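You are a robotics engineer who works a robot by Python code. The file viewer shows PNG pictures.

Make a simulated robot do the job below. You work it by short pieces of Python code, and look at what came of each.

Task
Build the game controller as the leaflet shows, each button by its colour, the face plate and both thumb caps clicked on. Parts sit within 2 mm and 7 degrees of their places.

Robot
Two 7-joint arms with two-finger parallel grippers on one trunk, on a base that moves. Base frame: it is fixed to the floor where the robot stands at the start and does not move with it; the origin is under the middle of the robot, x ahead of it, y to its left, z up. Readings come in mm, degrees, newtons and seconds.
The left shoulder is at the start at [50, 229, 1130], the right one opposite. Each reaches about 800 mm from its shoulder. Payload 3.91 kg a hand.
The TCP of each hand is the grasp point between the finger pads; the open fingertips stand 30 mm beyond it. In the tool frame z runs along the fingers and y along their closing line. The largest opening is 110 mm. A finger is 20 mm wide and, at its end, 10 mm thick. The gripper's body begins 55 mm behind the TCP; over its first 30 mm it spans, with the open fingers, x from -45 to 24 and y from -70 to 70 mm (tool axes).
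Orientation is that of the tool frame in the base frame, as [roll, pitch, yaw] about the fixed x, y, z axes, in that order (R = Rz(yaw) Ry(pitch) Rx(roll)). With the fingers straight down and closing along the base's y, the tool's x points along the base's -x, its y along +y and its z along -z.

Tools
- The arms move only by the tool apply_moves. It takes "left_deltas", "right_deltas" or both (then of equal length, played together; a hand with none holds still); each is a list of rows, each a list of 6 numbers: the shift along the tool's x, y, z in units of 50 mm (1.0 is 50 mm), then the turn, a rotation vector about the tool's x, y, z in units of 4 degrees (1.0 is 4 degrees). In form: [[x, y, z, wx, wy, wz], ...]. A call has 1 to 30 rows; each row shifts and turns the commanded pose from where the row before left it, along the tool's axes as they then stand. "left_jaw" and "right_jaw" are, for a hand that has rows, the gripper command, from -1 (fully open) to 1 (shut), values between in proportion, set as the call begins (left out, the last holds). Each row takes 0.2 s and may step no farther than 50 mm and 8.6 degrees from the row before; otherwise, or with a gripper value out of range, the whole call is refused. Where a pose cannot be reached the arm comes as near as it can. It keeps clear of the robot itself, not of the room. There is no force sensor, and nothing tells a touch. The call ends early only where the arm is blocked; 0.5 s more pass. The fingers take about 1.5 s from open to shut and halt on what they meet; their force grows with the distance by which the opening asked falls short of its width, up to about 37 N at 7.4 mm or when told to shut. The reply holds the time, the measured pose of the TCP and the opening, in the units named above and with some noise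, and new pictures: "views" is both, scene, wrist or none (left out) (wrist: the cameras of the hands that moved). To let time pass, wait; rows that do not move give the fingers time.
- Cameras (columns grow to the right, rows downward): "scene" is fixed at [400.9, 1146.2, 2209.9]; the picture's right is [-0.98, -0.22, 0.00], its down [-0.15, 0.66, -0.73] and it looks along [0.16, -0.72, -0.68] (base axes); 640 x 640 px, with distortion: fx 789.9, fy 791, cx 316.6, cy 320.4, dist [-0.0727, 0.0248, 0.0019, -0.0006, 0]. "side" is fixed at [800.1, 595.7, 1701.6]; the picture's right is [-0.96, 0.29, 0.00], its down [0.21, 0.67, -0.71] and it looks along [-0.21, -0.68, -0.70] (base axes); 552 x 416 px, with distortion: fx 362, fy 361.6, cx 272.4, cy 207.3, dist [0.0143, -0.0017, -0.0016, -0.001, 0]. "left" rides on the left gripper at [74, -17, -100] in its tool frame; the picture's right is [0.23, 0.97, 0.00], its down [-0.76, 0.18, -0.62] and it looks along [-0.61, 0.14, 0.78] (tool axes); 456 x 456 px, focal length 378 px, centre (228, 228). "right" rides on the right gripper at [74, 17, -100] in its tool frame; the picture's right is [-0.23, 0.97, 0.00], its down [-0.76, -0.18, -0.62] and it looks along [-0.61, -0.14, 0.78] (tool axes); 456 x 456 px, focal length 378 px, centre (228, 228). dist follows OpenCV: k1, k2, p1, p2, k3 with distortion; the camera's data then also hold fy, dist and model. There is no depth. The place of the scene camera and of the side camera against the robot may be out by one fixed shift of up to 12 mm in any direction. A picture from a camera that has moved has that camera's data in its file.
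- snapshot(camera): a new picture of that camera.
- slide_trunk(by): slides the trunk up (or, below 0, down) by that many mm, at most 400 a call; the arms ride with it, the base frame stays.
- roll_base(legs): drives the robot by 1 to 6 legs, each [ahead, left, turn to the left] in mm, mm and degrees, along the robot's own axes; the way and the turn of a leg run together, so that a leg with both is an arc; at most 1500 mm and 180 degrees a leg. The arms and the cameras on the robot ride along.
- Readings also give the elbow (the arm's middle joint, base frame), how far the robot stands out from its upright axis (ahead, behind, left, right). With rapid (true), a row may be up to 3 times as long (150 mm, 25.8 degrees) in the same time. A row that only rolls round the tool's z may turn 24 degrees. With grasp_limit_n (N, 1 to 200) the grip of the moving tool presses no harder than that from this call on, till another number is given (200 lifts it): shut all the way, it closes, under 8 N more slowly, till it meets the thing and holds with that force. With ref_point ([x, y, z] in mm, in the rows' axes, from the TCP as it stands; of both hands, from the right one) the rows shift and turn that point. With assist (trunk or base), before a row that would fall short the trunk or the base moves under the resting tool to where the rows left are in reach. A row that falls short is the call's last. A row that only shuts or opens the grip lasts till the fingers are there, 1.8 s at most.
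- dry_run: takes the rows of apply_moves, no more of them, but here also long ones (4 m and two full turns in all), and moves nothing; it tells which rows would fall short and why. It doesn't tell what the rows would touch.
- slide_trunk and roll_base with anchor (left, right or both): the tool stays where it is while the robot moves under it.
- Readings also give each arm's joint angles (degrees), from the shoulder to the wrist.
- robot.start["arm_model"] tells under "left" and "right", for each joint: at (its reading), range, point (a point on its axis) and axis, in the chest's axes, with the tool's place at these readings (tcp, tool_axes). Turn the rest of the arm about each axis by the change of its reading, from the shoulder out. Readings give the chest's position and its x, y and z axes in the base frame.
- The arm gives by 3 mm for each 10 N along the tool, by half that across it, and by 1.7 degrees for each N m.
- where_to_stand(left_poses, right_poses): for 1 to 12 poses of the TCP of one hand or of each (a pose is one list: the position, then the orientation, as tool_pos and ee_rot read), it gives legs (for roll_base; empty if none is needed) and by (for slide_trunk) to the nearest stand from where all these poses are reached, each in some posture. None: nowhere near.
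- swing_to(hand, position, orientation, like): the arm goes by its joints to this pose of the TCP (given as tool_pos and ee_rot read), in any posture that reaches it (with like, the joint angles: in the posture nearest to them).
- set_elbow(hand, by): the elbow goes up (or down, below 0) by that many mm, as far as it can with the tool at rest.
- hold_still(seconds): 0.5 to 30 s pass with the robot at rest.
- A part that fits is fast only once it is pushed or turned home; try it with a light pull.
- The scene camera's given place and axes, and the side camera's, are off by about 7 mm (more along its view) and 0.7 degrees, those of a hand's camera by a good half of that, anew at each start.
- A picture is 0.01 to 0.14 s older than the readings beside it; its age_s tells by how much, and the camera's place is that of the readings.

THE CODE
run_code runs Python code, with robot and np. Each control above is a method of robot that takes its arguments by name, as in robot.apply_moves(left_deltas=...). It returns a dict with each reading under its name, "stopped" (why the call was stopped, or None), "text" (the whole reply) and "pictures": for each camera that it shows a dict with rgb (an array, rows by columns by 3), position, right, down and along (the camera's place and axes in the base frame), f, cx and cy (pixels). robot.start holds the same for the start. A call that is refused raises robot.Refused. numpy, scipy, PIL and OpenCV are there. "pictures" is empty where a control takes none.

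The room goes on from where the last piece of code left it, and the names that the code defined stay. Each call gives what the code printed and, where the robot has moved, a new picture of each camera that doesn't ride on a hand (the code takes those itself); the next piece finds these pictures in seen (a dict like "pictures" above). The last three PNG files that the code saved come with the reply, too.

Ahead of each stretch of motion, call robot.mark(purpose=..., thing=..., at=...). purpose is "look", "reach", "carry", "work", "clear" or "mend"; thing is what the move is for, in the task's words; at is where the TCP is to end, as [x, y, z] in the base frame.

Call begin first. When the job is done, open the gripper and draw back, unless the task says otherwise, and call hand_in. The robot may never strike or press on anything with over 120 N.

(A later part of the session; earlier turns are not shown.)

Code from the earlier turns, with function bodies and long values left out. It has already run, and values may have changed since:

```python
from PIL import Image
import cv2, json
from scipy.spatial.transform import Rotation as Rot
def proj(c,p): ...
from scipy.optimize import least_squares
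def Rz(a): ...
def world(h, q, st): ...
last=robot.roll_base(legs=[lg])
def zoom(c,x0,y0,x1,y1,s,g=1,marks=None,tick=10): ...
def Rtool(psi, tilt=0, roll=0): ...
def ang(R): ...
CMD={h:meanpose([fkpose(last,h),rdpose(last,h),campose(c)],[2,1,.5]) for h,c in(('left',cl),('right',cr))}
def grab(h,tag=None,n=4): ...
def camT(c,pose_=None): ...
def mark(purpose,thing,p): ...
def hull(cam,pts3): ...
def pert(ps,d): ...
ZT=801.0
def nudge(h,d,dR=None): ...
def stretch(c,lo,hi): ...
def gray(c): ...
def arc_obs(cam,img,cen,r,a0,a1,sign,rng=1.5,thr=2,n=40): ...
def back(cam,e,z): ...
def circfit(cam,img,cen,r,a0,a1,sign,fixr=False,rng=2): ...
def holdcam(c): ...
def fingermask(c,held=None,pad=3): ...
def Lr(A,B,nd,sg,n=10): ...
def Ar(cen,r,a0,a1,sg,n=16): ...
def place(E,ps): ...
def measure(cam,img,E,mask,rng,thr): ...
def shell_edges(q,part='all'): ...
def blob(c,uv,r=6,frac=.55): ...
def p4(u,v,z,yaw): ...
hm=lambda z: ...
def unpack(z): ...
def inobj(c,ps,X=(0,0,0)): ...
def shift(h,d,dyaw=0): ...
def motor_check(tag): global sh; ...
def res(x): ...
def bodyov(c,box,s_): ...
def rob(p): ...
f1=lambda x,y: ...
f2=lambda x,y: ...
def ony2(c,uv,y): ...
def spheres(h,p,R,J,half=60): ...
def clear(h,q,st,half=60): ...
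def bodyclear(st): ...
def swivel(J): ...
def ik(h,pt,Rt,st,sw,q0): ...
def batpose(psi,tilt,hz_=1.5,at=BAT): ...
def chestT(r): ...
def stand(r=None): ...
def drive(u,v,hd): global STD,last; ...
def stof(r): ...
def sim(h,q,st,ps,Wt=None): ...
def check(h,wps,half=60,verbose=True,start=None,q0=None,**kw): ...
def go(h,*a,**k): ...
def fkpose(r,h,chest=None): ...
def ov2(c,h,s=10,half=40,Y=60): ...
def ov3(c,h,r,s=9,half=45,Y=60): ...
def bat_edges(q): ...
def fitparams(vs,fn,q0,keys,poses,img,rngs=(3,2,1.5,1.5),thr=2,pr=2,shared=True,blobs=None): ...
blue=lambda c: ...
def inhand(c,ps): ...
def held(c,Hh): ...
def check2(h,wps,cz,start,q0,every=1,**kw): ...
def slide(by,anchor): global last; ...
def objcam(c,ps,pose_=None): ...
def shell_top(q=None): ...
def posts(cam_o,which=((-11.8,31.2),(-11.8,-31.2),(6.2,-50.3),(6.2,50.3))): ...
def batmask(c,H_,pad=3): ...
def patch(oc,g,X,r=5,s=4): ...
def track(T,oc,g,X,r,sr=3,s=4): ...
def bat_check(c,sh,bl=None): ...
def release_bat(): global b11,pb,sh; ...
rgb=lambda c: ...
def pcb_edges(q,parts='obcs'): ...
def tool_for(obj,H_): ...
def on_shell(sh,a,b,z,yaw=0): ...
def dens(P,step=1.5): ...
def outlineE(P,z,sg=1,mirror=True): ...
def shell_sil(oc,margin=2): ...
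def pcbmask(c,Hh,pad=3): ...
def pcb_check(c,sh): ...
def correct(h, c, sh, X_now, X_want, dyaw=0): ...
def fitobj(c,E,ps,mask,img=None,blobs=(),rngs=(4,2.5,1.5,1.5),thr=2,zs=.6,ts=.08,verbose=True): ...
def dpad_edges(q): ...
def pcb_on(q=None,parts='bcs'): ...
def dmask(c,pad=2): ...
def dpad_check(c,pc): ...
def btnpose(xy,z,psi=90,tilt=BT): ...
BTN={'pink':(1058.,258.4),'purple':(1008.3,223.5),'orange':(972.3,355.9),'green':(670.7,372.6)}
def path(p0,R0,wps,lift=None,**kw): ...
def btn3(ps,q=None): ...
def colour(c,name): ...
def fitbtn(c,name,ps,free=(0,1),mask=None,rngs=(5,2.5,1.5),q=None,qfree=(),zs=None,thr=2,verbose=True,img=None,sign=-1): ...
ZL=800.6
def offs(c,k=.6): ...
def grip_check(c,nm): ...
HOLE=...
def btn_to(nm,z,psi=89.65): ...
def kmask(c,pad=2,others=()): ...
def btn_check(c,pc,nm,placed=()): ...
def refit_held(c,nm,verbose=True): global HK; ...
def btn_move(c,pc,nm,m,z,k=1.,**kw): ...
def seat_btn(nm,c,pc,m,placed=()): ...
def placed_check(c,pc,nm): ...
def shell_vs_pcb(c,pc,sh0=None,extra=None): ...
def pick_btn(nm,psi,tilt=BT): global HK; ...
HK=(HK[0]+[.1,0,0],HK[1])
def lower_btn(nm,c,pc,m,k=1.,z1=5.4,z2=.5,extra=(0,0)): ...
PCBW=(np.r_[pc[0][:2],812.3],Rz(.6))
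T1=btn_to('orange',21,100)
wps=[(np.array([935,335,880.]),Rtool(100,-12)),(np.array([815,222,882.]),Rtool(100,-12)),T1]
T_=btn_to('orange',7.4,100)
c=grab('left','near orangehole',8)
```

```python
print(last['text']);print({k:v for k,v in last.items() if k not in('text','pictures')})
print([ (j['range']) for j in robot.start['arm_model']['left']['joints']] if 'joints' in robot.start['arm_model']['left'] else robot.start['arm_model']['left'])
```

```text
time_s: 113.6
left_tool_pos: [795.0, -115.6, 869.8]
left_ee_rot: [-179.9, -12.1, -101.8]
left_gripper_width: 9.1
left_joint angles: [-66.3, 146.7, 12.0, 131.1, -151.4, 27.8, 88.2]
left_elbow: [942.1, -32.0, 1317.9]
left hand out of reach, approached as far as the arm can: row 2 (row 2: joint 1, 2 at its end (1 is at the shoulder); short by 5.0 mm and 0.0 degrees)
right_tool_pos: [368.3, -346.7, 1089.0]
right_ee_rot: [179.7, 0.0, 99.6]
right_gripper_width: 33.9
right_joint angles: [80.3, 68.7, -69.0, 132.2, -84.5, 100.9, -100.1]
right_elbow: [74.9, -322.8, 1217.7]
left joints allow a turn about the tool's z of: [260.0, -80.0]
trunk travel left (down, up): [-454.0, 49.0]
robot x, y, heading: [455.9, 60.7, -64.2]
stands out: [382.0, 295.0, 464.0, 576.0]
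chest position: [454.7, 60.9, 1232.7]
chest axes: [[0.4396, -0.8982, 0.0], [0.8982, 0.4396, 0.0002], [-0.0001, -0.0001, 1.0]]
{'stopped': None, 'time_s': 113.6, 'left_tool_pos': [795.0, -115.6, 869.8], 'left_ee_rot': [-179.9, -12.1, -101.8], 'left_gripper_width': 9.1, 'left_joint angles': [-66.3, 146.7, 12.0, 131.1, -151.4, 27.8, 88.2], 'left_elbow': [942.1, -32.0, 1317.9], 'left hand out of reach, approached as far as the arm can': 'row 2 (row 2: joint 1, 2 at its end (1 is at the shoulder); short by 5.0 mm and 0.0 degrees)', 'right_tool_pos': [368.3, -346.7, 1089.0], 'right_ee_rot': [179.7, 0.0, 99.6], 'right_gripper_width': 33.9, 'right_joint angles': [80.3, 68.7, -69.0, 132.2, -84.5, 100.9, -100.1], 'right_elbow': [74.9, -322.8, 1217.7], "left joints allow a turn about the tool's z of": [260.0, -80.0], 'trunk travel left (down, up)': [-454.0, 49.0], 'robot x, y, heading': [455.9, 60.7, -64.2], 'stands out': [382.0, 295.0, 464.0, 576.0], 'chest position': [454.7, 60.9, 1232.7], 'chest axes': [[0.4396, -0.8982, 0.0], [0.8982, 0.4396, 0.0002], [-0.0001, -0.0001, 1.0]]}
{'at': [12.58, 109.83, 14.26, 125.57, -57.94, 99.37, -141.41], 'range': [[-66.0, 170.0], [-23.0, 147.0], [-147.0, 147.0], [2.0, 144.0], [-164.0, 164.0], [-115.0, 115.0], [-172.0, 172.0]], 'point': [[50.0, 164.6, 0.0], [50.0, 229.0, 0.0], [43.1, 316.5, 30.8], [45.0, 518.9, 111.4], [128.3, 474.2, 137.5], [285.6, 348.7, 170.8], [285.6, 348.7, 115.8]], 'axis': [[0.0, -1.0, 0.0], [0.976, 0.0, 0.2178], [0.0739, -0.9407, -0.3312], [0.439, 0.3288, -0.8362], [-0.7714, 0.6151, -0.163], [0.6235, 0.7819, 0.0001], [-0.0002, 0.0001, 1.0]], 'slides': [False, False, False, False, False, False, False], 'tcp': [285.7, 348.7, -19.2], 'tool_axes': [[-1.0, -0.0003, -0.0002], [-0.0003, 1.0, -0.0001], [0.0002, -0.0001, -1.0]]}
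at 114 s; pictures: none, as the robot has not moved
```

```python
def selfmotion(h,q,st,sws):
    p0,R0,J=world(h,q,st);q=np.array(q,float);out=[]
    for sw in sws:
        def r(z):
            p,R,J=world(h,z,st);return np.r_[p-p0,300*Rot.from_matrix(R@R0.T).as_rotvec(),(swivel(J)-sw)*3,(z-q)*1e-3]
        q=least_squares(r,q).x;J=world(h,q,st)[2];a,b,c_=clear(h,q,st);print(sw,q.round(),'elbow',J[3].round(),'leaf',a.min().round(),'wall',b.min().round());out.append(q.copy())
    return out
st=stof(last);_=selfmotion('left',last['left_joint angles'],st,[59,52,45,38,30,20,10,0,-10,-20,-30,-40])
```

```text
59 [ -66.  147.   12.  131. -151.   28.   88.] elbow [ 884.  323. 1320.] leaf 98.0 wall 284.0
52 [ -68.  141.   16.  131. -144.   31.   77.] elbow [ 891.  352. 1305.] leaf 98.0 wall 277.0
45 [ -71.  135.   21.  131. -139.   35.   68.] elbow [ 894.  379. 1288.] leaf 98.0 wall 274.0
38 [ -75.  129.   27.  131. -136.   40.   60.] elbow [ 895.  406. 1268.] leaf 98.0 wall 273.0
30 [ -81.  123.   36.  131. -133.   45.   52.] elbow [ 891.  434. 1244.] leaf 98.0 wall 277.0
20 [ -94.  116.   51.  131. -131.   52.   44.] elbow [ 882.  465. 1210.] leaf 98.0 wall 286.0
10 [-113.  112.   74.  131. -131.   59.   36.] elbow [ 866.  491. 1174.] leaf 98.0 wall 302.0
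0 [-138.  112.  101.  131. -132.   66.   30.] elbow [ 845.  511. 1138.] leaf 98.0 wall 323.0
-10 [-159.  115.  124.  131. -133.   72.   23.] elbow [ 819.  525. 1101.] leaf 98.0 wall 349.0
-20 [-173.  121.  141.  131. -135.   79.   16.] elbow [ 790.  531. 1065.] leaf 98.0 wall 375.0
-30 [-181.  129.  153.  131. -138.   85.    9.] elbow [ 757.  530. 1031.] leaf 98.0 wall 375.0
-40 [-186.  137.  161.  131. -142.   91.    2.] elbow [ 722.  522. 1001.] leaf 98.0 wall 375.0
at 114 s; pictures: none, as the robot has not moved
```

```python
def posture(h,q,st,T_,sws,verbose=True):
    q=np.array(q,float);out=[]
    for sw in sws:
        def r(z):
            p,R,J=world(h,z,st);return np.r_[p-T_[0],300*Rot.from_matrix(R@T_[1].T).as_rotvec(),(swivel(J)-sw)*3,(z-q)*1e-3]
        s=least_squares(r,q);q=s.x;J=world(h,q,st)[2];a,b,c_=clear(h,q,st)
        if verbose: print(' ',sw,q.round(),'elbow',J[3].round(),'leaf',a.min().round(),'wall',b.min().round(),'tab',c_.min().round(),'res',round(s.cost,2))
        out.append(q.copy())
    return out
for dz in(-30,-45,-60):
    st2=list(st);st2[3]+=dz;print(dz)
    posture('left',last['left_joint angles'],st2,btn_to('orange',0,100),[60,55,50,45,40])
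```

```text
-30
  60 [ -64.  148.   11.  132. -150.   27.   88.] elbow [ 880.  320. 1302.] leaf 90.0 wall 288.0 tab 89.0 res 0.0
  55 [ -65.  143.   14.  132. -145.   30.   80.] elbow [ 886.  340. 1292.] leaf 90.0 wall 282.0 tab 89.0 res 0.0
  50 [ -67.  139.   17.  132. -141.   32.   73.] elbow [ 890.  360. 1280.] leaf 90.0 wall 278.0 tab 89.0 res 0.0
  45 [ -68.  135.   21.  132. -137.   35.   67.] elbow [ 892.  380. 1267.] leaf 90.0 wall 276.0 tab 89.0 res 0.0
  40 [ -71.  131.   25.  132. -135.   39.   61.] elbow [ 893.  399. 1253.] leaf 90.0 wall 275.0 tab 89.0 res 0.0
-45
  60 [ -60.  148.   10.  134. -147.   26.   86.] elbow [ 875.  325. 1302.] leaf 90.0 wall 293.0 tab 89.0 res 0.0
  55 [ -61.  143.   13.  134. -142.   29.   78.] elbow [ 881.  345. 1292.] leaf 90.0 wall 287.0 tab 89.0 res 0.0
  50 [ -63.  139.   16.  134. -137.   32.   71.] elbow [ 886.  365. 1279.] leaf 90.0 wall 282.0 tab 89.0 res 0.0
  45 [ -65.  135.   19.  134. -134.   35.   65.] elbow [ 889.  385. 1266.] leaf 90.0 wall 279.0 tab 89.0 res 0.0
  40 [ -67.  130.   23.  134. -132.   39.   60.] elbow [ 890.  403. 1251.] leaf 90.0 wall 278.0 tab 89.0 res 0.0
-60
  60 [ -56.  148.   10.  136. -143.   25.   83.] elbow [ 869.  330. 1302.] leaf 90.0 wall 299.0 tab 89.0 res 0.0
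  55 [ -57.  143.   12.  136. -138.   28.   75.] elbow [ 876.  350. 1291.] leaf 90.0 wall 292.0 tab 89.0 res 0.0
  50 [ -59.  139.   15.  136. -134.   32.   69.] elbow [ 881.  370. 1279.] leaf 90.0 wall 287.0 tab 89.0 res 0.0
  45 [ -61.  135.   18.  136. -131.   35.   63.] elbow [ 884.  389. 1265.] leaf 90.0 wall 284.0 tab 89.0 res 0.0
  40 [ -63.  130.   22.  136. -128.   39.   58.] elbow [ 887.  408. 1250.] leaf 90.0 wall 281.0 tab 89.0 res 0.0
at 114 s; pictures: none, as the robot has not moved
```

```python
mark('mend','orange button',c['est'][0])
slide(-50,'left');print(last['text'][:600])
c=grab('left','after slide',8);CMD['left']=(c['est'][0]-[0,0,.8],CMD['left'][1]);c['cmd']=CMD['left']
pc,m=btn_check(c,PCBW,'orange',['pink','purple'])
T_=btn_to('orange',7.4,100);print(CMD['left'][0],T_[0])
go('left',[T_,btn_to('orange',0,100)],step=7,dry=True)
```

```text
t 115.1 stopped None w 9.1 q [-54.5, 146.6, 9.4, 136.7, -140.1, 25.3, 80.0] chest [ 397.9  226.6 1185. ]
  cmd [779.5 190.8 856.5] [100. -12.   0.] | fk-cmd [ 1.5  0.8 13.3] [ 0.24 -0.12  0.06] | rd-cmd [ 0.9  0.1 13.5] [ 0.2 -0.1  0. ]
t 115.1 stopped None w 33.9 q [80.0, 68.7, -69.0, 132.3, -84.8, 100.7, -100.1] chest [ 397.9  226.6 1185. ]
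  cmd [ 472.2 -183.3 1040.9] [-58.39   0.08   0.35] | fk-cmd [ 0.1 -0.4 -2.1] [ 0.   -0.01 -0.01] | rd-cmd [-0.9 -0.1 -1.4] [-0.01 -0.08 -0.05]
time_s: 115.1
left_tool_pos: [795.1, -115.3, 870.0]
left_ee_rot: [180.0, -12.1, -101.8]
left_gripper_width: 9.1
left_joint angles: [-54.5, 146.6, 9.4, 136.7, -140.1, 25.3, 80.0]
left_elbow: [925.4, -9.8, 1323.7]
right_tool_pos: [368.3, -346.6, 1039.5]
right_ee_rot: [179.7, 0.0, 99.6]
right_gripper_width: 33.9
right_joint angles: [80.0, 68.7, -69.0, 132.3, -84.8, 100.7, -100.1]
right_elbow: [72.7, -324.2, 1172.1]
trunk travel left (down, up): [-404.0, 99.0]
robot x, y, heading: [455.9, 60.7, -64.2]
stands out: [381.0, 295.0, 465.0, 575.0]
chest position: [453.8, 61.1, 1185.0]
chest axes: [[0.43
  fit n 31 mad 0.11 out 0 pose [765.78 235.91 811.96] [ 0.94 -0.05  0.01] sig [0.53 0.11 0.61 0.2  0.19 0.51]
orange vs hole [ 1.02  0.31 20.42] tilt [0.001 0.001 1.   ]
[780.90387403 191.48551712 869.07496118] [780.05824189 191.09295475 857.18428587]
4 every row is in reach
at 115 s; pictures: scene, side
```

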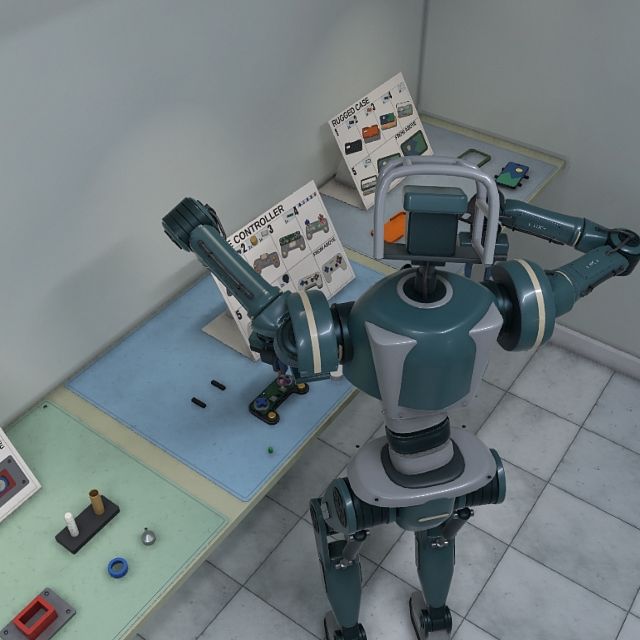

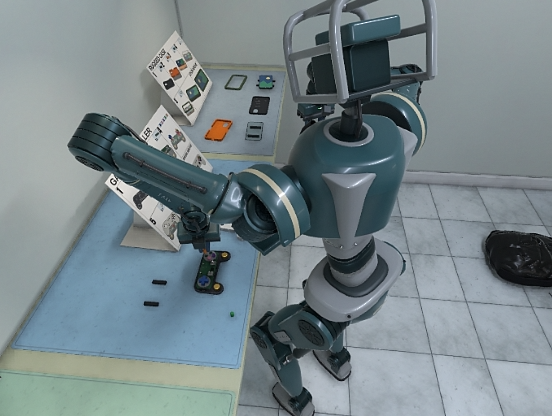

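```python
mark('carry','orange button',btn_to('orange',.5,100)[0])
btn_move(c,pc,'orange',m,8.2,.9,step=6)
print([k for k in last if 'reach' in k])
c=grab('left','near orangehole',8)
pc,m=btn_check(c,PCBW,'orange',['pink','purple']);refit_held(c,'orange')
Image.fromarray(np.hstack([zoom(c,150,60,360,270,4,1.3),zoom(c,150,60,360,270,4,1.3,c['pts'])])).save('a.png')
```

```text
t 116.3 stopped None w 9.1 q [-58.8, 140.9, 13.7, 135.6, -136.6, 30.0, 72.5] chest [ 397.1  226.2 1183.9]
  cmd [780.  191.2 856.9] [100. -12.   0.] | fk-cmd [ 0.5 -0.5  1.3] [ 0.2  -0.18  0.03] | rd-cmd [-0.6  0.6  0.4] [ 0.2 -0.1 -0.1]
  clear leaf 94.0 wall 290.0 tab 97.0 sw 52
[]
  fit n 19 mad 0.04 out 0 pose [765.1  236.19 812.08] [ 1.42 -0.02  0.01] sig [0.87 0.15 0.77 0.2  0.2  1.03]
orange vs hole [ 0.5  -0.46  8.27] tilt [-0.001  0.001  1.   ]
  held refit dx 0.11 H 13.85 34 0.16
at 116 s; pictures: scene, side, a.png
```

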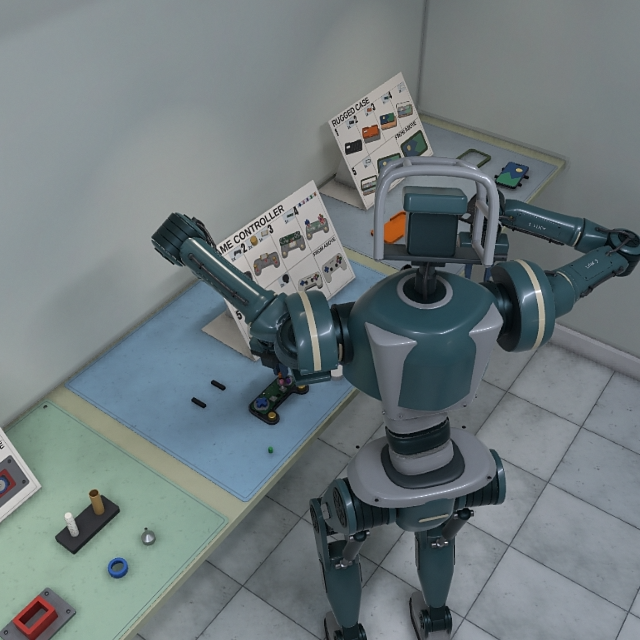

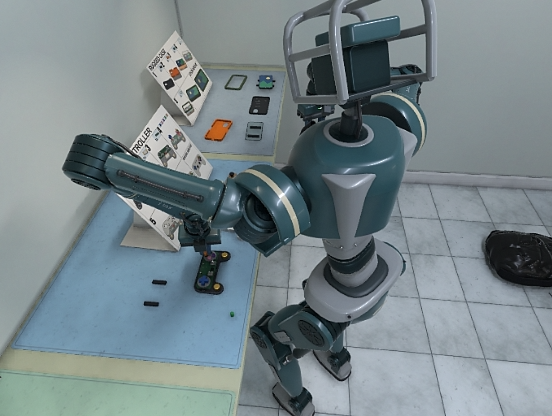

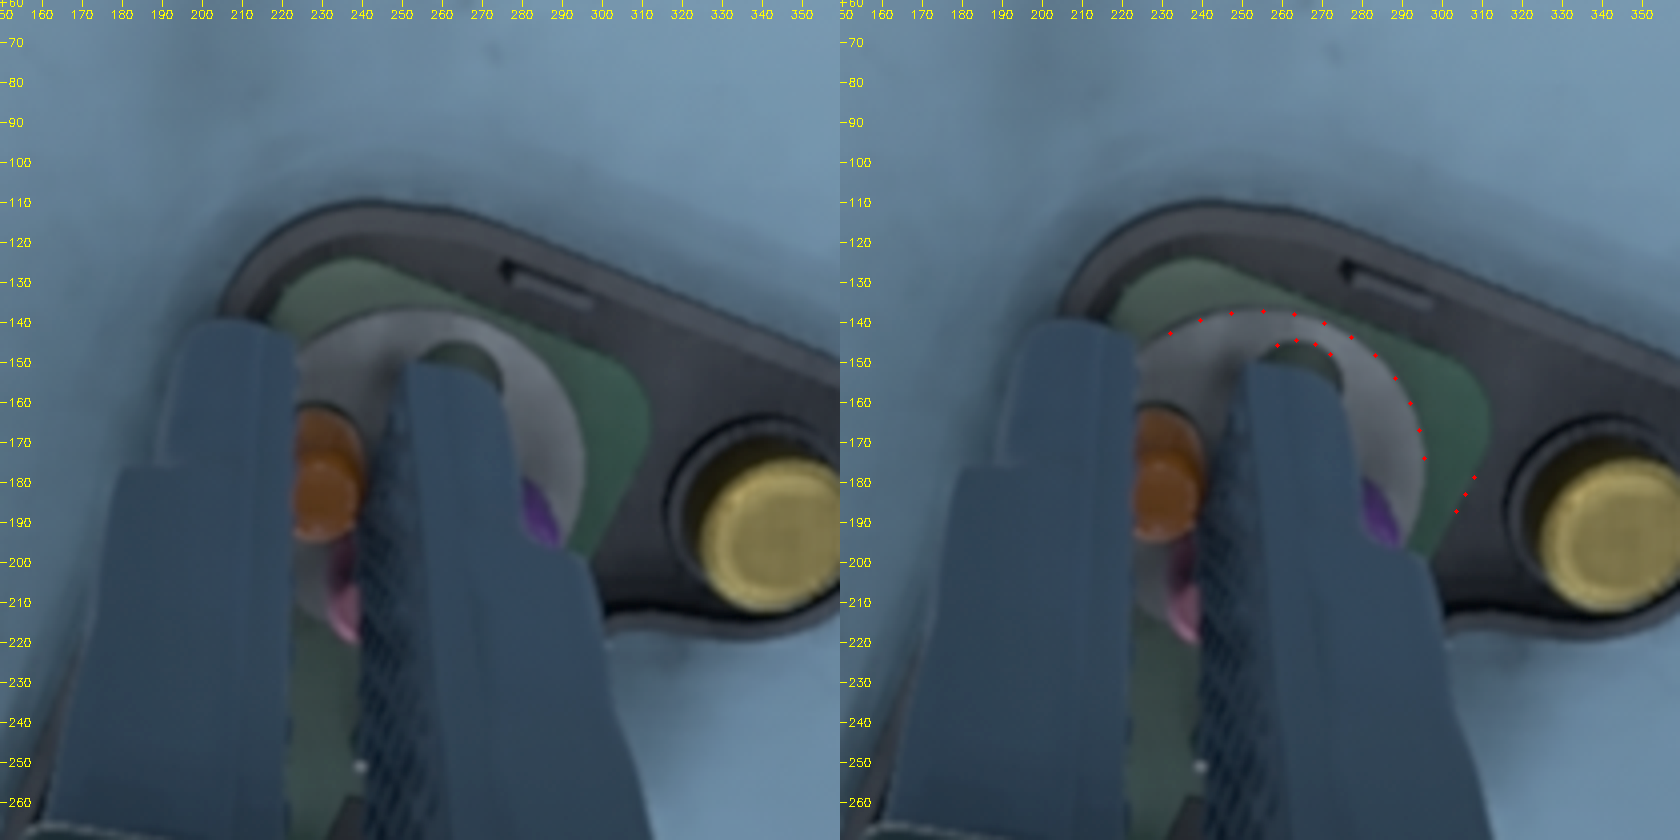

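```python
s2=shell_vs_pcb(c,PCBW)
pc2=(s2[0]+s2[1]@[4.55,-.42,11.24],s2[1]@Rz(1.24))
print('via shell',(pc2[1].T@(held(c,HK)[0]-pc2[0])-np.r_[HOLE['orange'],0]).round(2))
# board edges with yaw held
def btn_check2(c,pc0,nm,placed,ys=.3,zs=.5):
    m=kmask(c).astype(np.uint8);oc=objcam(c,pc0)
    for o in placed:
        k=np.zeros_like(m);cv2.fillConvexPoly(k,hull(oc,btn3(p4(*HOLE[o],0,0))).round().astype(np.int32),1);m|=cv2.dilate(k,np.ones((7,7),np.uint8))
    E=np.vstack([pcb_on(parts='bs')]);cam=camT(c,c['est']);img=rgb(c);d=np.zeros(6)
    for rg in(3,2,1.5):
        e,n,ok=measure(cam,img,place(E,pert(pc0,d)),m>0,rg,2)
        d=least_squares(lambda d:np.r_[((proj(cam,place(E,pert(pc0,d))[:,:3])-e)*n).sum(1)[ok]/.4,d/[5,5,zs,.1,.1,ys]],d,loss='soft_l1').x
    pc=pert(pc0,d);mm=pc[1].T@(held(c,HK)[0]-pc[0])-np.r_[HOLE[nm],0];print(nm,'vs hole',mm.round(2),ok.sum(),d.round(2));return pc,mm
pc,m=btn_check2(c,pc2,'orange',['pink','purple'])
oc=objcam(c,pc);mk=np.vstack([proj(oc,np.array([[HOLE[k][0]+5.25*np.cos(t),HOLE[k][1]+5.25*np.sin(t),4.03] for t in np.linspace(0,6.28,40)])) for k in('orange','green')])
Image.fromarray(np.hstack([zoom(c,210,130,300,220,9,1.4),zoom(c,210,130,300,220,9,1.4,mk)])).save('a.png')
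```

```text
fit n 93 mad 0.11 out 0 pose [761.37 236.79 800.85] [-0.51 -0.01  0.  ] sig [0.09 0.04 0.21 0.1  0.1  0.1 ]
pcb in shell [ 4.85 -0.73 11.45] yaw 1.11 cluster [  7.66 -47.02  11.45]
via shell [ 0.26 -0.41  8.25]
orange vs hole [ 0.49 -0.33  8.35] 20 [-0.29 -0.1  -0.1   0.   -0.01  0.08]
at 116 s; pictures: a.png
```

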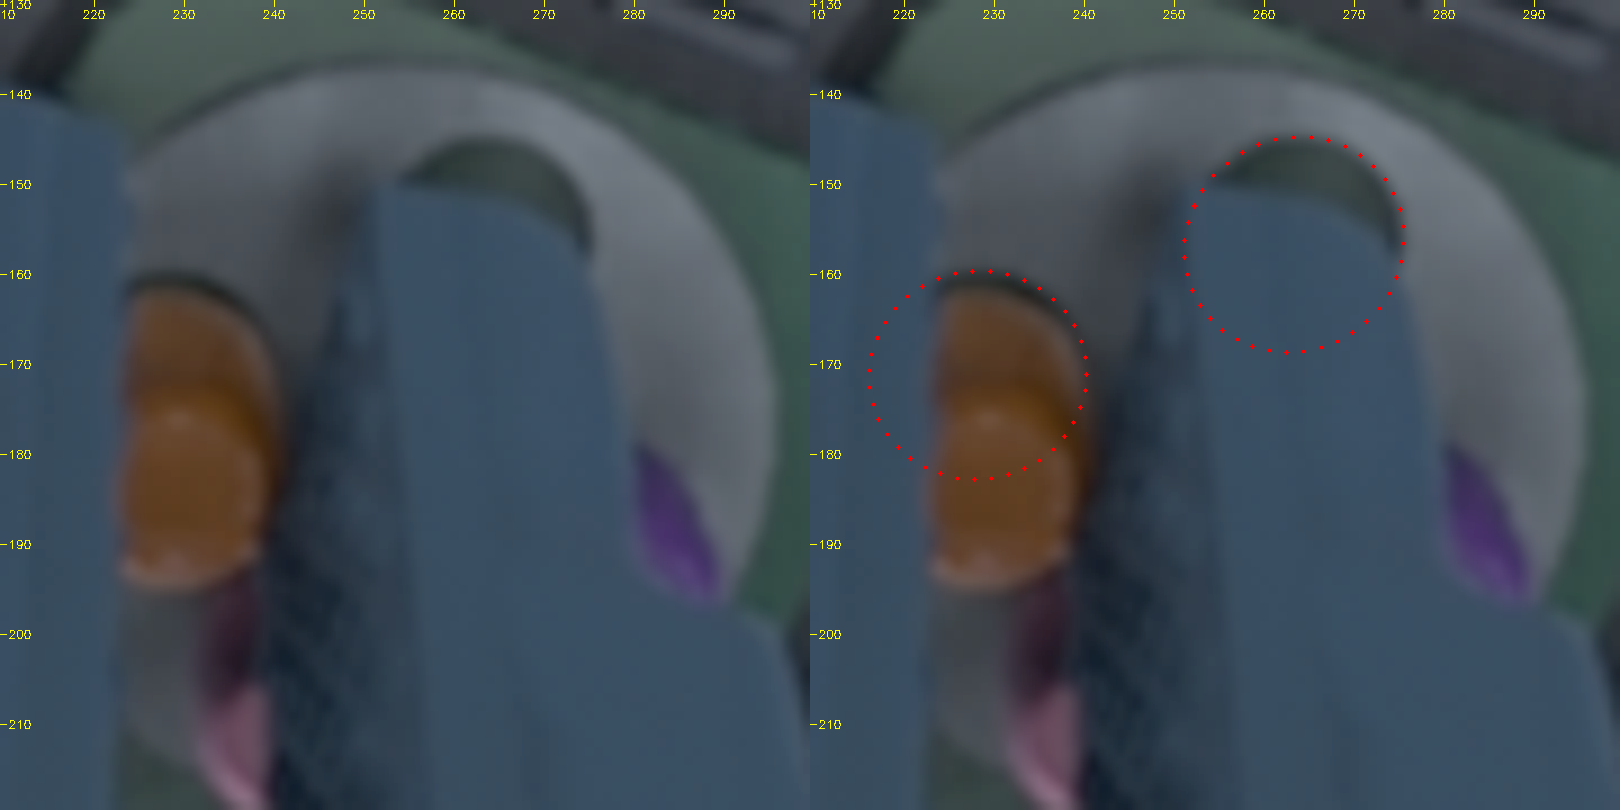

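```python
m=np.array([.48,-.38,8.3])
lower_btn('orange',c,pc,m,1.0,z2=.5)
print([k for k in last if 'reach' in k])
c=grab('left','in orangehole',8)
pc,m=btn_check2(c,pc,'orange',['pink','purple']);refit_held(c,'orange')
s_=shell_vs_pcb(c,pc)
Image.fromarray(np.hstack([zoom(c,150,60,360,270,4,1.3),zoom(c,200,130,305,235,8,1.3)])).save('a.png')
```

```text
t 117.5 stopped None w 9.1 q [-62.8, 135.5, 18.0, 135.0, -134.3, 34.3, 66.2] chest [ 397.3  227.  1183.2]
  cmd [779.5 191.6 849.1] [100. -12.   0.] | fk-cmd [-0.4  0.   1. ] [ 0.2  -0.15  0.11] | rd-cmd [-0.4  0.2  0.3] [ 0.2 -0.1 -0.1]
  clear leaf 92.0 wall 283.0 tab 89.0 sw 46
[]
orange vs hole [-0.3   0.21  0.13] 17 [-0.13  0.15  0.04 -0.    0.    0.  ]
  held refit dx -0.66 H 12.11 31 0.47
  fit n 92 mad 0.12 out 0 pose [761.24 236.8  800.94] [-0.51  0.   -0.  ] sig [0.09 0.04 0.2  0.1  0.1  0.1 ]
pcb in shell [ 4.26 -0.38 11.09] yaw 1.32 cluster [  7.22 -46.66  11.09]
at 118 s; pictures: scene, side, a.png
```

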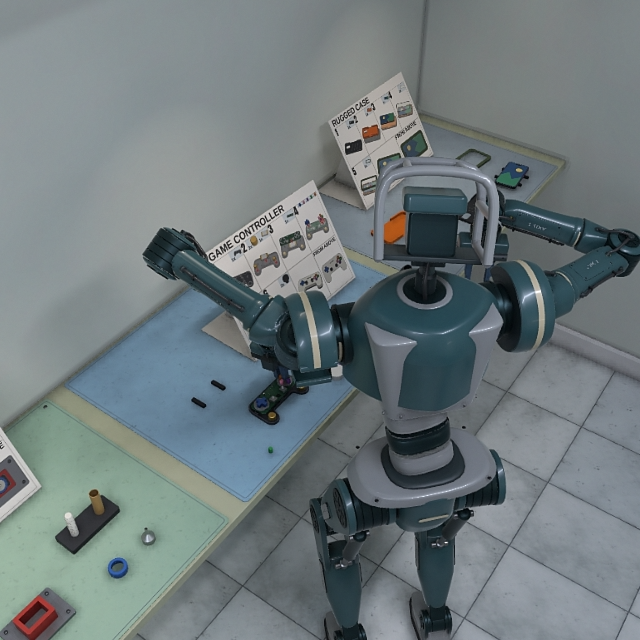

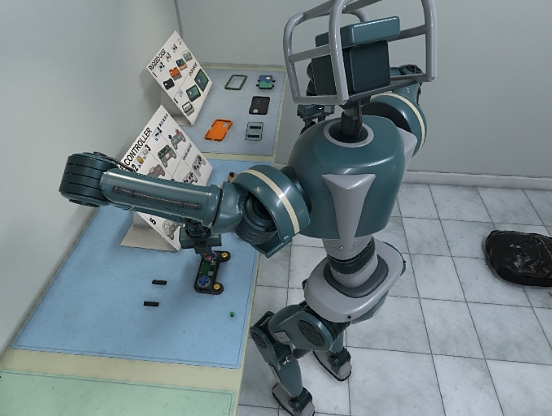

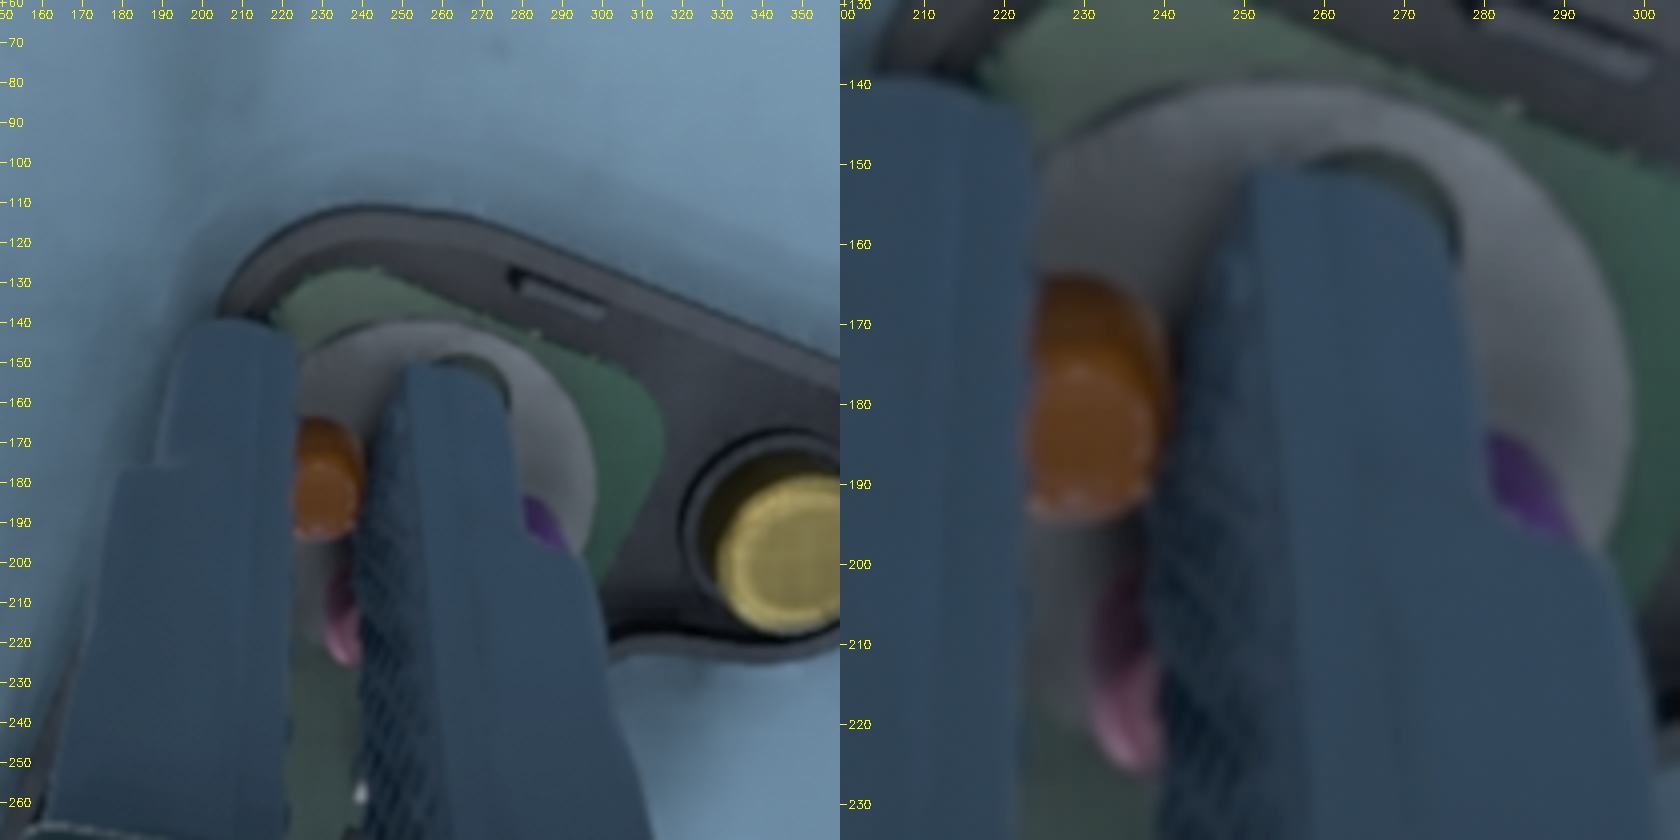

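```python
PCBW=(np.r_[pc[0][:2],812.2],pc[1]);SHW=s_
print([ (round(float(a),1)) for a in stand()])
```

```text
[398.3, 226.6, -41.9]
at 118 s; pictures: none, as the robot has not moved
```

```python
def swingsim(h,st,q0,q1,n=11):
    for t in np.linspace(0,1,n):
        q=np.array(q0)*(1-t)+np.array(q1)*t;p,R,J=world(h,q,st);a,b,c_=clear(h,q,st);tip=p+R@[0,0,30]
        print('  ',round(t,1),p.round(),ang(R).round(),'el',J[3].round(),'leaf',a.min().round(),'wall',b.min().round(),'tab',c_.min().round(),'tip',round(tip[2]-ZT))
qn=last['left_joint angles'];st=stof(last)
# lifted pose by raising the trunk 50 and the hand 20
pl=CMD['left'][0]+[0,0,20];ql,_=ik('left',pl,CMD['left'][1],st,50,qn);print(ql.round())
stA=[404,215,-10,1233]
p,R,_=world('left',ql,stA);print('after drive',p.round(),ang(R).round())
for psi in(90,45,0):
    Tg=btnpose(BTN['green'],ZL+70,psi)
    for sw in(0,-20):
        q1,e=ik('left',*Tg,stA,sw,[10,60,-20,130,-120,70,0]);print(psi,sw,q1.round(),round(e,2))
        if sw==0 and psi!=45: swingsim('left',stA,ql,q1)
```

```text
[ -56.  139.   14.  137. -131.   31.   67.]
after drive [747. 387. 919.] [132. -12.  -0.]
90 0 [  43.   72.  -82.  143. -127.   68.   -7.] 0.0
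   0.0 [747. 387. 919.] [132. -12.  -0.] el [ 732.  593. 1347.] leaf 244.0 wall 397.0 tab 158.0 tip 89
   0.1 [766. 444. 934.] [134. -11.  -7.] el [ 696.  629. 1362.] leaf 279.0 wall 386.0 tab 173.0 tip 104
   0.2 [769. 490. 944.] [135. -10. -11.] el [ 657.  660. 1364.] leaf 314.0 wall 386.0 tab 181.0 tip 114
   0.3 [760. 520. 946.] [137.  -9. -13.] el [ 621.  688. 1354.] leaf 341.0 wall 394.0 tab 182.0 tip 116
   0.4 [746. 532. 940.] [137.  -8. -12.] el [ 591.  709. 1332.] leaf 355.0 wall 407.0 tab 177.0 tip 110
   0.5 [730. 528. 929.] [135.  -8. -10.] el [ 570.  725. 1302.] leaf 356.0 wall 420.0 tab 169.0 tip 99
   0.6 [716. 509. 916.] [131.  -8.  -7.] el [ 559.  733. 1267.] leaf 343.0 wall 433.0 tab 158.0 tip 86
   0.7 [704. 479. 906.] [125.  -9.  -4.] el [ 559.  735. 1231.] leaf 323.0 wall 447.0 tab 147.0 tip 75
   0.8 [693. 442. 900.] [115. -10.  -1.] el [ 571.  730. 1198.] leaf 303.0 wall 463.0 tab 141.0 tip 69
   0.9 [682. 406. 899.] [104. -11.   0.] el [ 593.  719. 1170.] leaf 290.0 wall 475.0 tab 138.0 tip 68
   1.0 [671. 373. 901.] [ 90. -12.   0.] el [ 622.  702. 1152.] leaf 287.0 wall 485.0 tab 140.0 tip 71
90 -20 [   1.   62.  -36.  143. -129.   83.  -19.] 0.0
45 0 [  53.   68.  -88.  138. -114.   72.  -54.] 0.0
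45 -20 [  14.   60.  -44.  138. -119.   89.  -63.] 0.0
0 0 [  62.   61.  -96.  135. -109.   80.  -94.] 0.0
   0.0 [747. 387. 919.] [132. -12.  -0.] el [ 732.  593. 1347.] leaf 244.0 wall 397.0 tab 158.0 tip 89
   0.1 [774. 457. 937.] [128. -10. -10.] el [ 689.  634. 1364.] leaf 281.0 wall 385.0 tab 176.0 tip 107
   0.2 [776. 512. 948.] [125.  -6. -15.] el [ 644.  670. 1363.] leaf 317.0 wall 388.0 tab 183.0 tip 118
   0.3 [763. 544. 946.] [121.  -2. -15.] el [ 604.  699. 1345.] leaf 342.0 wall 403.0 tab 182.0 tip 116
   0.4 [744. 552. 934.] [114.   0. -12.] el [ 575.  720. 1314.] leaf 350.0 wall 423.0 tab 174.0 tip 104
   0.5 [726. 537. 917.] [103.   0.  -7.] el [ 559.  732. 1275.] leaf 343.0 wall 436.0 tab 162.0 tip 86
   0.6 [711. 504. 902.] [89. -2. -2.] el [ 560.  735. 1233.] leaf 331.0 wall 447.0 tab 147.0 tip 71
   0.7 [699. 463. 892.] [70. -6.  0.] el [ 575.  729. 1195.] leaf 322.0 wall 452.0 tab 135.0 tip 61
   0.8 [688. 422. 890.] [ 49. -10.   0.] el [ 604.  714. 1166.] leaf 291.0 wall 460.0 tab 131.0 tip 60
   0.9 [678. 390. 894.] [ 25. -12.  -1.] el [ 642.  692. 1152.] leaf 270.0 wall 458.0 tab 134.0 tip 64
   1.0 [672. 373. 901.] [ -0. -12.  -0.] el [ 683.  664. 1154.] leaf 268.0 wall 459.0 tab 140.0 tip 71
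0 -20 [  28.   57.  -57.  135. -116.   97. -101.] 0.0
at 118 s; pictures: none, as the robot has not moved
```

```python
stB=[395,205,-5,1233];print(bodyclear(stB),bodyclear(stof(last)),bodyclear([398,227,-42,1233]),bodyclear([404,221,-8.5,1130]))
p,R,_=world('left',ql,stB);print('left after drive',p.round(),ang(R).round())
p,R,_=world('right',last['right_joint angles'],stB);print('right after drive',p.round(),ang(R).round())
GT=np.array([-6.6,0,30])
for nm,h,T_ in [('green hover','left',btnpose(BTN['green'],ZL+68,70)),('green','left',btnpose(BTN['green'],ZL+7,70)),('green place','left',btn_to('green',0,90)),('plate','left',(np.array([731,55,834.]),Rtool(-8))),('plate place','left',(np.array([766,236,841.]),Rtool(90))),('cap','right',(np.array([767,-204,845.]),Rtool(-20))),('cap place','right',(np.array([750,255,860.]),Rtool(10)))]:
    print(nm)
    for sw in((0,-20,-40) if h=='left' else (180,-160,-140)):
        q1,e=ik(h,*T_,stB,sw,[30,60,-50,130,-120,70,0] if h=='left' else [30,60,-50,110,-110,70,-60]);a,b,c_=clear(h,q1,stB);print('  ',sw,q1.round(),round(e,2),'leaf',a.min().round(),'tab',c_.min().round())
```

```text
154.91542797219938 68.65150518604275 67.80714870463851 137.43753921454248
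left after drive [722. 406. 919.] [137. -12.  -0.]
right after drive [ 701.  -78. 1089.] [-21.   0.   0.]
green hover
   0 [  56.   66.  -90.  136. -116.   69.  -34.] 0.0 leaf 276.0 tab 139.0
   -20 [  19.   59.  -48.  136. -120.   86.  -43.] 0.0 leaf 276.0 tab 139.0
   -40 [   1.   44.  -26.  136. -128.  101.  -53.] 0.0 leaf 276.0 tab 139.0
green
   0 [  47.   62.  -90.  128. -124.   64.  -36.] 0.0 leaf 254.0 tab 78.0
   -20 [  13.   56.  -52.  128. -128.   78.  -47.] 0.0 leaf 254.0 tab 78.0
   -40 [  -4.   43.  -29.  128. -135.   92.  -59.] 0.0 leaf 254.0 tab 78.0
green place
   0 [  71.   22. -105.  101. -113.   61.   -0.] 0.0 leaf 94.0 tab 89.0
   -20 [  54.   24.  -85.  101. -122.   75.   -8.] 0.0 leaf 94.0 tab 89.0
   -40 [  38.   20.  -66.  101. -133.   87.  -18.] 0.0 leaf 94.0 tab 89.0
plate
   0 [  71.   -9. -109.   76. -106.   71.  -92.] 0.0 leaf 122.0 tab 81.0
   -20 [  59.   -6.  -94.   76. -120.   83.  -97.] 0.0 leaf 122.0 tab 81.0
   -40 [  46.   -7.  -80.   76. -136.   93. -105.] 0.0 leaf 122.0 tab 81.0
plate place
   0 [  70.   25. -105.  103. -114.   73.   -1.] 0.0 leaf 105.0 tab 88.0
   -20 [  53.   26.  -84.  103. -125.   86.   -9.] 0.0 leaf 105.0 tab 88.0
   -40 [  36.   22.  -65.  103. -138.   98.  -19.] 0.0 leaf 105.0 tab 88.0
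cap
   180 [  42.   66.  -65.   97. -111.   73. -134.] 0.0 leaf 83.0 tab 92.0
   -160 [  19.   56.  -32.   97. -123.   86. -141.] 0.0 leaf 83.0 tab 92.0
   -140 [  11.   42.  -12.   97. -137.   98. -151.] 0.0 leaf 83.0 tab 92.0
cap place
   180 [  73.   -1. -106.   88. -107.   74. -102.] 0.0 leaf 144.0 tab 107.0
   -160 [  60.    2.  -92.   88. -120.   87. -108.] 0.0 leaf 144.0 tab 107.0
   -140 [  46.    0.  -77.   88. -135.   98. -116.] 0.0 leaf 144.0 tab 107.0
at 118 s; pictures: none, as the robot has not moved
```

```python
mark('clear','orange button',CMD['left'][0]+[0,0,70])
go('left',[],w=13,post=1)
go('left',[shift('left',[0,0,21])],step=9,post=0)
print([k for k in last if 'reach' in k])
slide(48,None)
c=grab('left','above buttons',8)
pc=fitobj(c,pcb_on(parts='bs'),PCBW,fingermask(c,None,2),img=rgb(c),zs=1,ts=.2)
Image.fromarray(np.hstack([zoom(c,150,40,360,250,4,1.3),zoom(c,150,40,360,250,4,1.3,c['pts'])])).save('a.png')
```

```text
t 118.2 stopped None w 12.9 q [-62.7, 135.5, 17.9, 135.0, -134.3, 34.3, 66.3] chest [ 397.4  227.1 1183.2]
  cmd [779.5 191.6 849.1] [100. -12.   0.] | fk-cmd [0.1 0.3 1.1] [ 0.32 -0.13  0.07] | rd-cmd [-0.3  0.3  0.4] [ 0.2 -0.1 -0.1]
  clear leaf 91.0 wall 283.0 tab 89.0 sw 46
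t 119.3 stopped None w 12.9 q [-56.6, 136.0, 15.9, 137.4, -129.3, 33.4, 63.6] chest [ 397.4  227.1 1183.2]
  cmd [779.5 191.6 870.1] [100. -12.   0.] | fk-cmd [-0.3  0.5  2. ] [ 0.2  -0.13  0.08] | rd-cmd [0.4 0.3 2.1] [ 0.2 -0.2 -0.1]
  clear leaf 102.0 wall 290.0 tab 111.0 sw 47
[]
t 120.5 stopped None w 12.9 q [-57.0, 136.4, 15.9, 137.1, -130.0, 33.2, 64.3] chest [ 398.8  227.6 1231.9]
  cmd [779.5 191.6 918.8] [100. -12.   0.] | fk-cmd [ 0.4 -0.3  0.3] [ 0.13 -0.2  -0.04] | rd-cmd [-0.9 -1.1  0.6] [ 0.2 -0.1 -0.1]
t 120.5 stopped None w 33.9 q [79.8, 68.6, -68.8, 132.3, -84.8, 100.8, -100.1] chest [ 398.8  227.6 1231.9]
  cmd [ 472.2 -183.3 1089.6] [-58.39   0.08   0.35] | fk-cmd [ 0.2  0.  -4. ] [ 0.09 -0.07 -0.02] | rd-cmd [-0.3 -0.2 -3.8] [-0.01 -0.08 -0.05]
  fit n 84 mad 0.13 out 1 pose [765.49 235.78 811.53] [ 1.01 -0.   -0.01] sig [0.12 0.09 0.36 0.19 0.19 0.11]
at 121 s; pictures: scene, side, a.png
```

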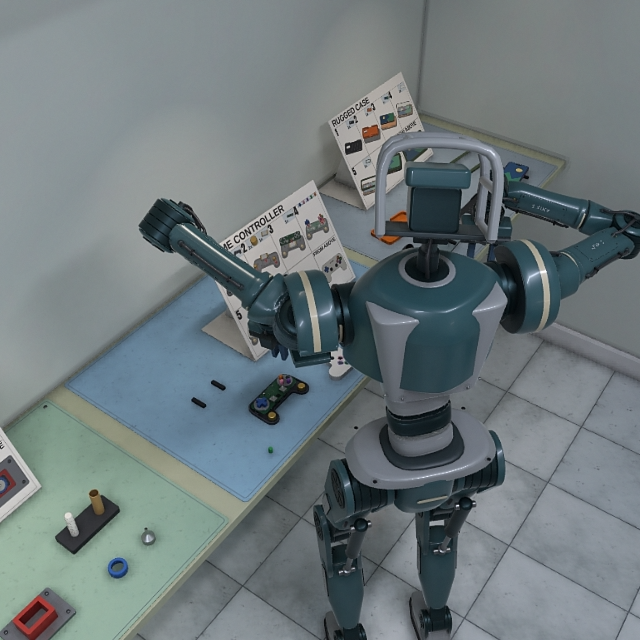

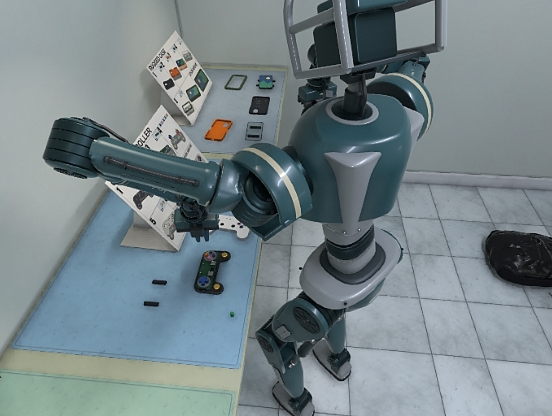

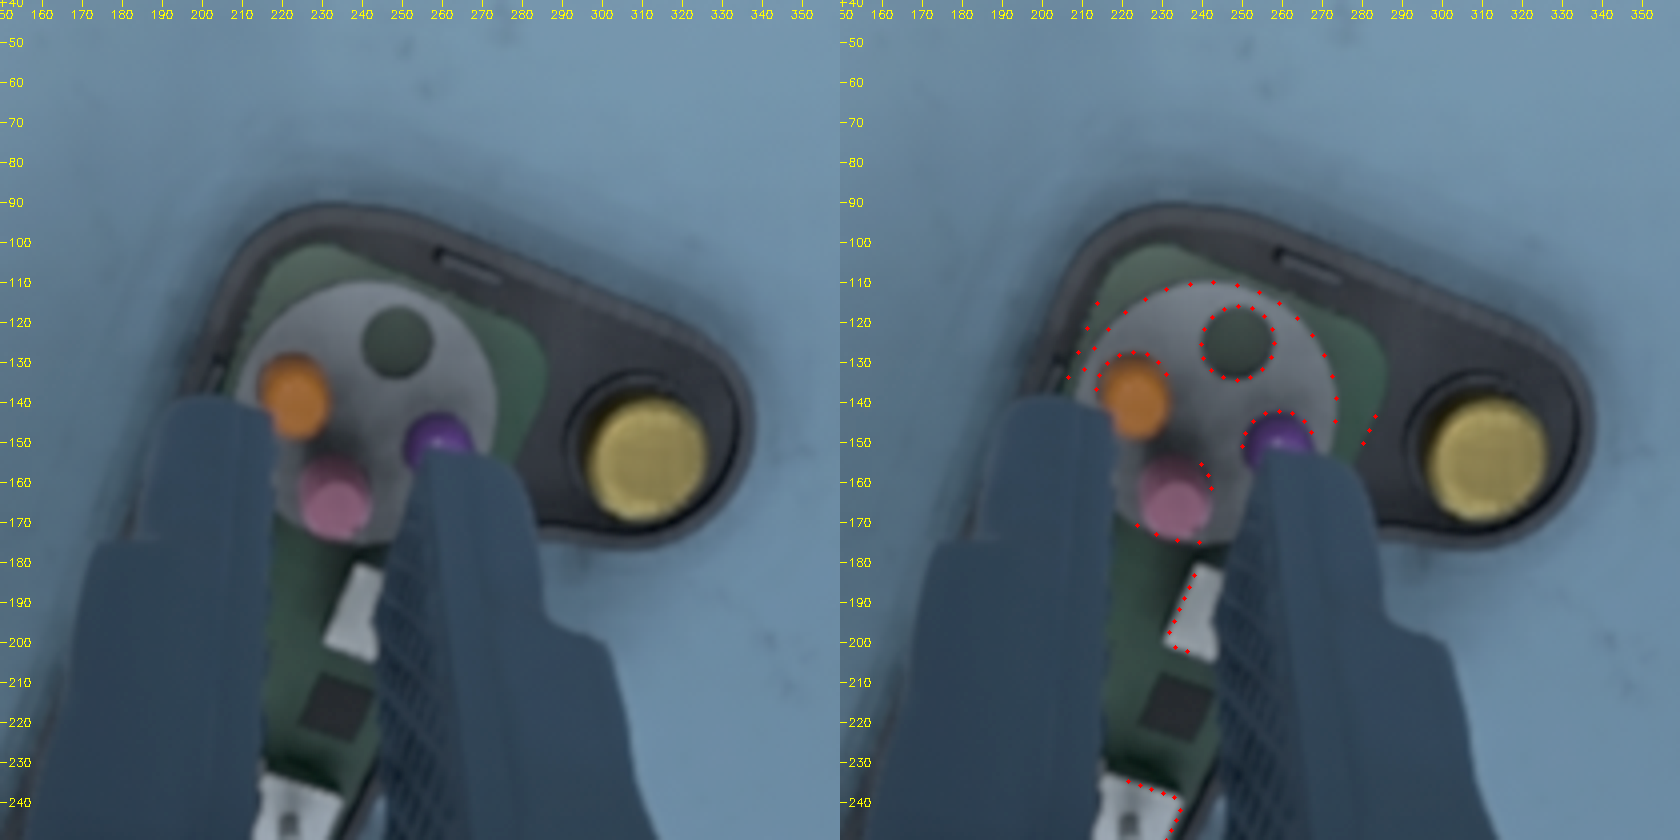

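```python
cAB=c
mark('reach','green button',btnpose(BTN['green'],ZL+6.6,70)[0])
cs=drive(398,203,-8)
cR=cs['right'];cL=cs['left']
Image.fromarray(np.hstack([cv2.resize(cL['rgb'],None,fx=1.8,fy=1.8),cv2.resize(cR['rgb'],None,fx=1.8,fy=1.8)])).save('a.png')
st=stof(last);Tg=btnpose(BTN['green'],ZL+66,70)
q1,e=ik('left',*Tg,st,-15,[25,60,-55,136,-120,82,-40]);print(q1.round(),e);swingsim('left',st,last['left_joint angles'],q1)
```

```text
[9.9, -21.8, 33.9] None [397.5 201.7  -7.6] t 122.7
left [732.5 387.6 919.4] [134.51 -12.19  -0.04]
right [ 689.9  -95.1 1087.1] [-24.12   0.06   0.3 ]
[  15.   64.  -47.  138. -121.   81.  -41.] 2.2737367544323207e-14
   0.0 [733. 388. 920.] [134. -12.   0.] el [ 705.  603. 1341.] leaf 254.0 wall 411.0 tab 159.0 tip 89
   0.1 [749. 435. 930.] [133. -11.  -7.] el [ 672.  636. 1345.] leaf 280.0 wall 403.0 tab 169.0 tip 100
   0.2 [753. 474. 936.] [131.  -9. -11.] el [ 638.  665. 1340.] leaf 304.0 wall 404.0 tab 175.0 tip 106
   0.3 [747. 502. 937.] [129.  -7. -13.] el [ 605.  689. 1326.] leaf 323.0 wall 411.0 tab 174.0 tip 107
   0.4 [736. 516. 932.] [127.  -4. -13.] el [ 576.  708. 1302.] leaf 334.0 wall 422.0 tab 170.0 tip 102
   0.5 [723. 517. 923.] [122.  -3. -11.] el [ 554.  720. 1272.] leaf 335.0 wall 435.0 tab 164.0 tip 93
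   0.6 [709. 505. 912.] [116.  -2.  -8.] el [ 539.  727. 1237.] leaf 329.0 wall 450.0 tab 156.0 tip 81
   0.7 [698. 482. 902.] [108.  -3.  -4.] el [ 532.  726. 1199.] leaf 317.0 wall 462.0 tab 147.0 tip 71
   0.8 [688. 450. 895.] [97. -6. -1.] el [ 535.  719. 1160.] leaf 305.0 wall 469.0 tab 139.0 tip 65
   0.9 [679. 412. 894.] [85. -9.  0.] el [ 546.  705. 1124.] leaf 298.0 wall 474.0 tab 135.0 tip 63
   1.0 [671. 372. 897.] [ 70. -12.   0.] el [ 565.  685. 1093.] leaf 276.0 wall 477.0 tab 137.0 tip 67
at 123 s; pictures: scene, side, a.png
```

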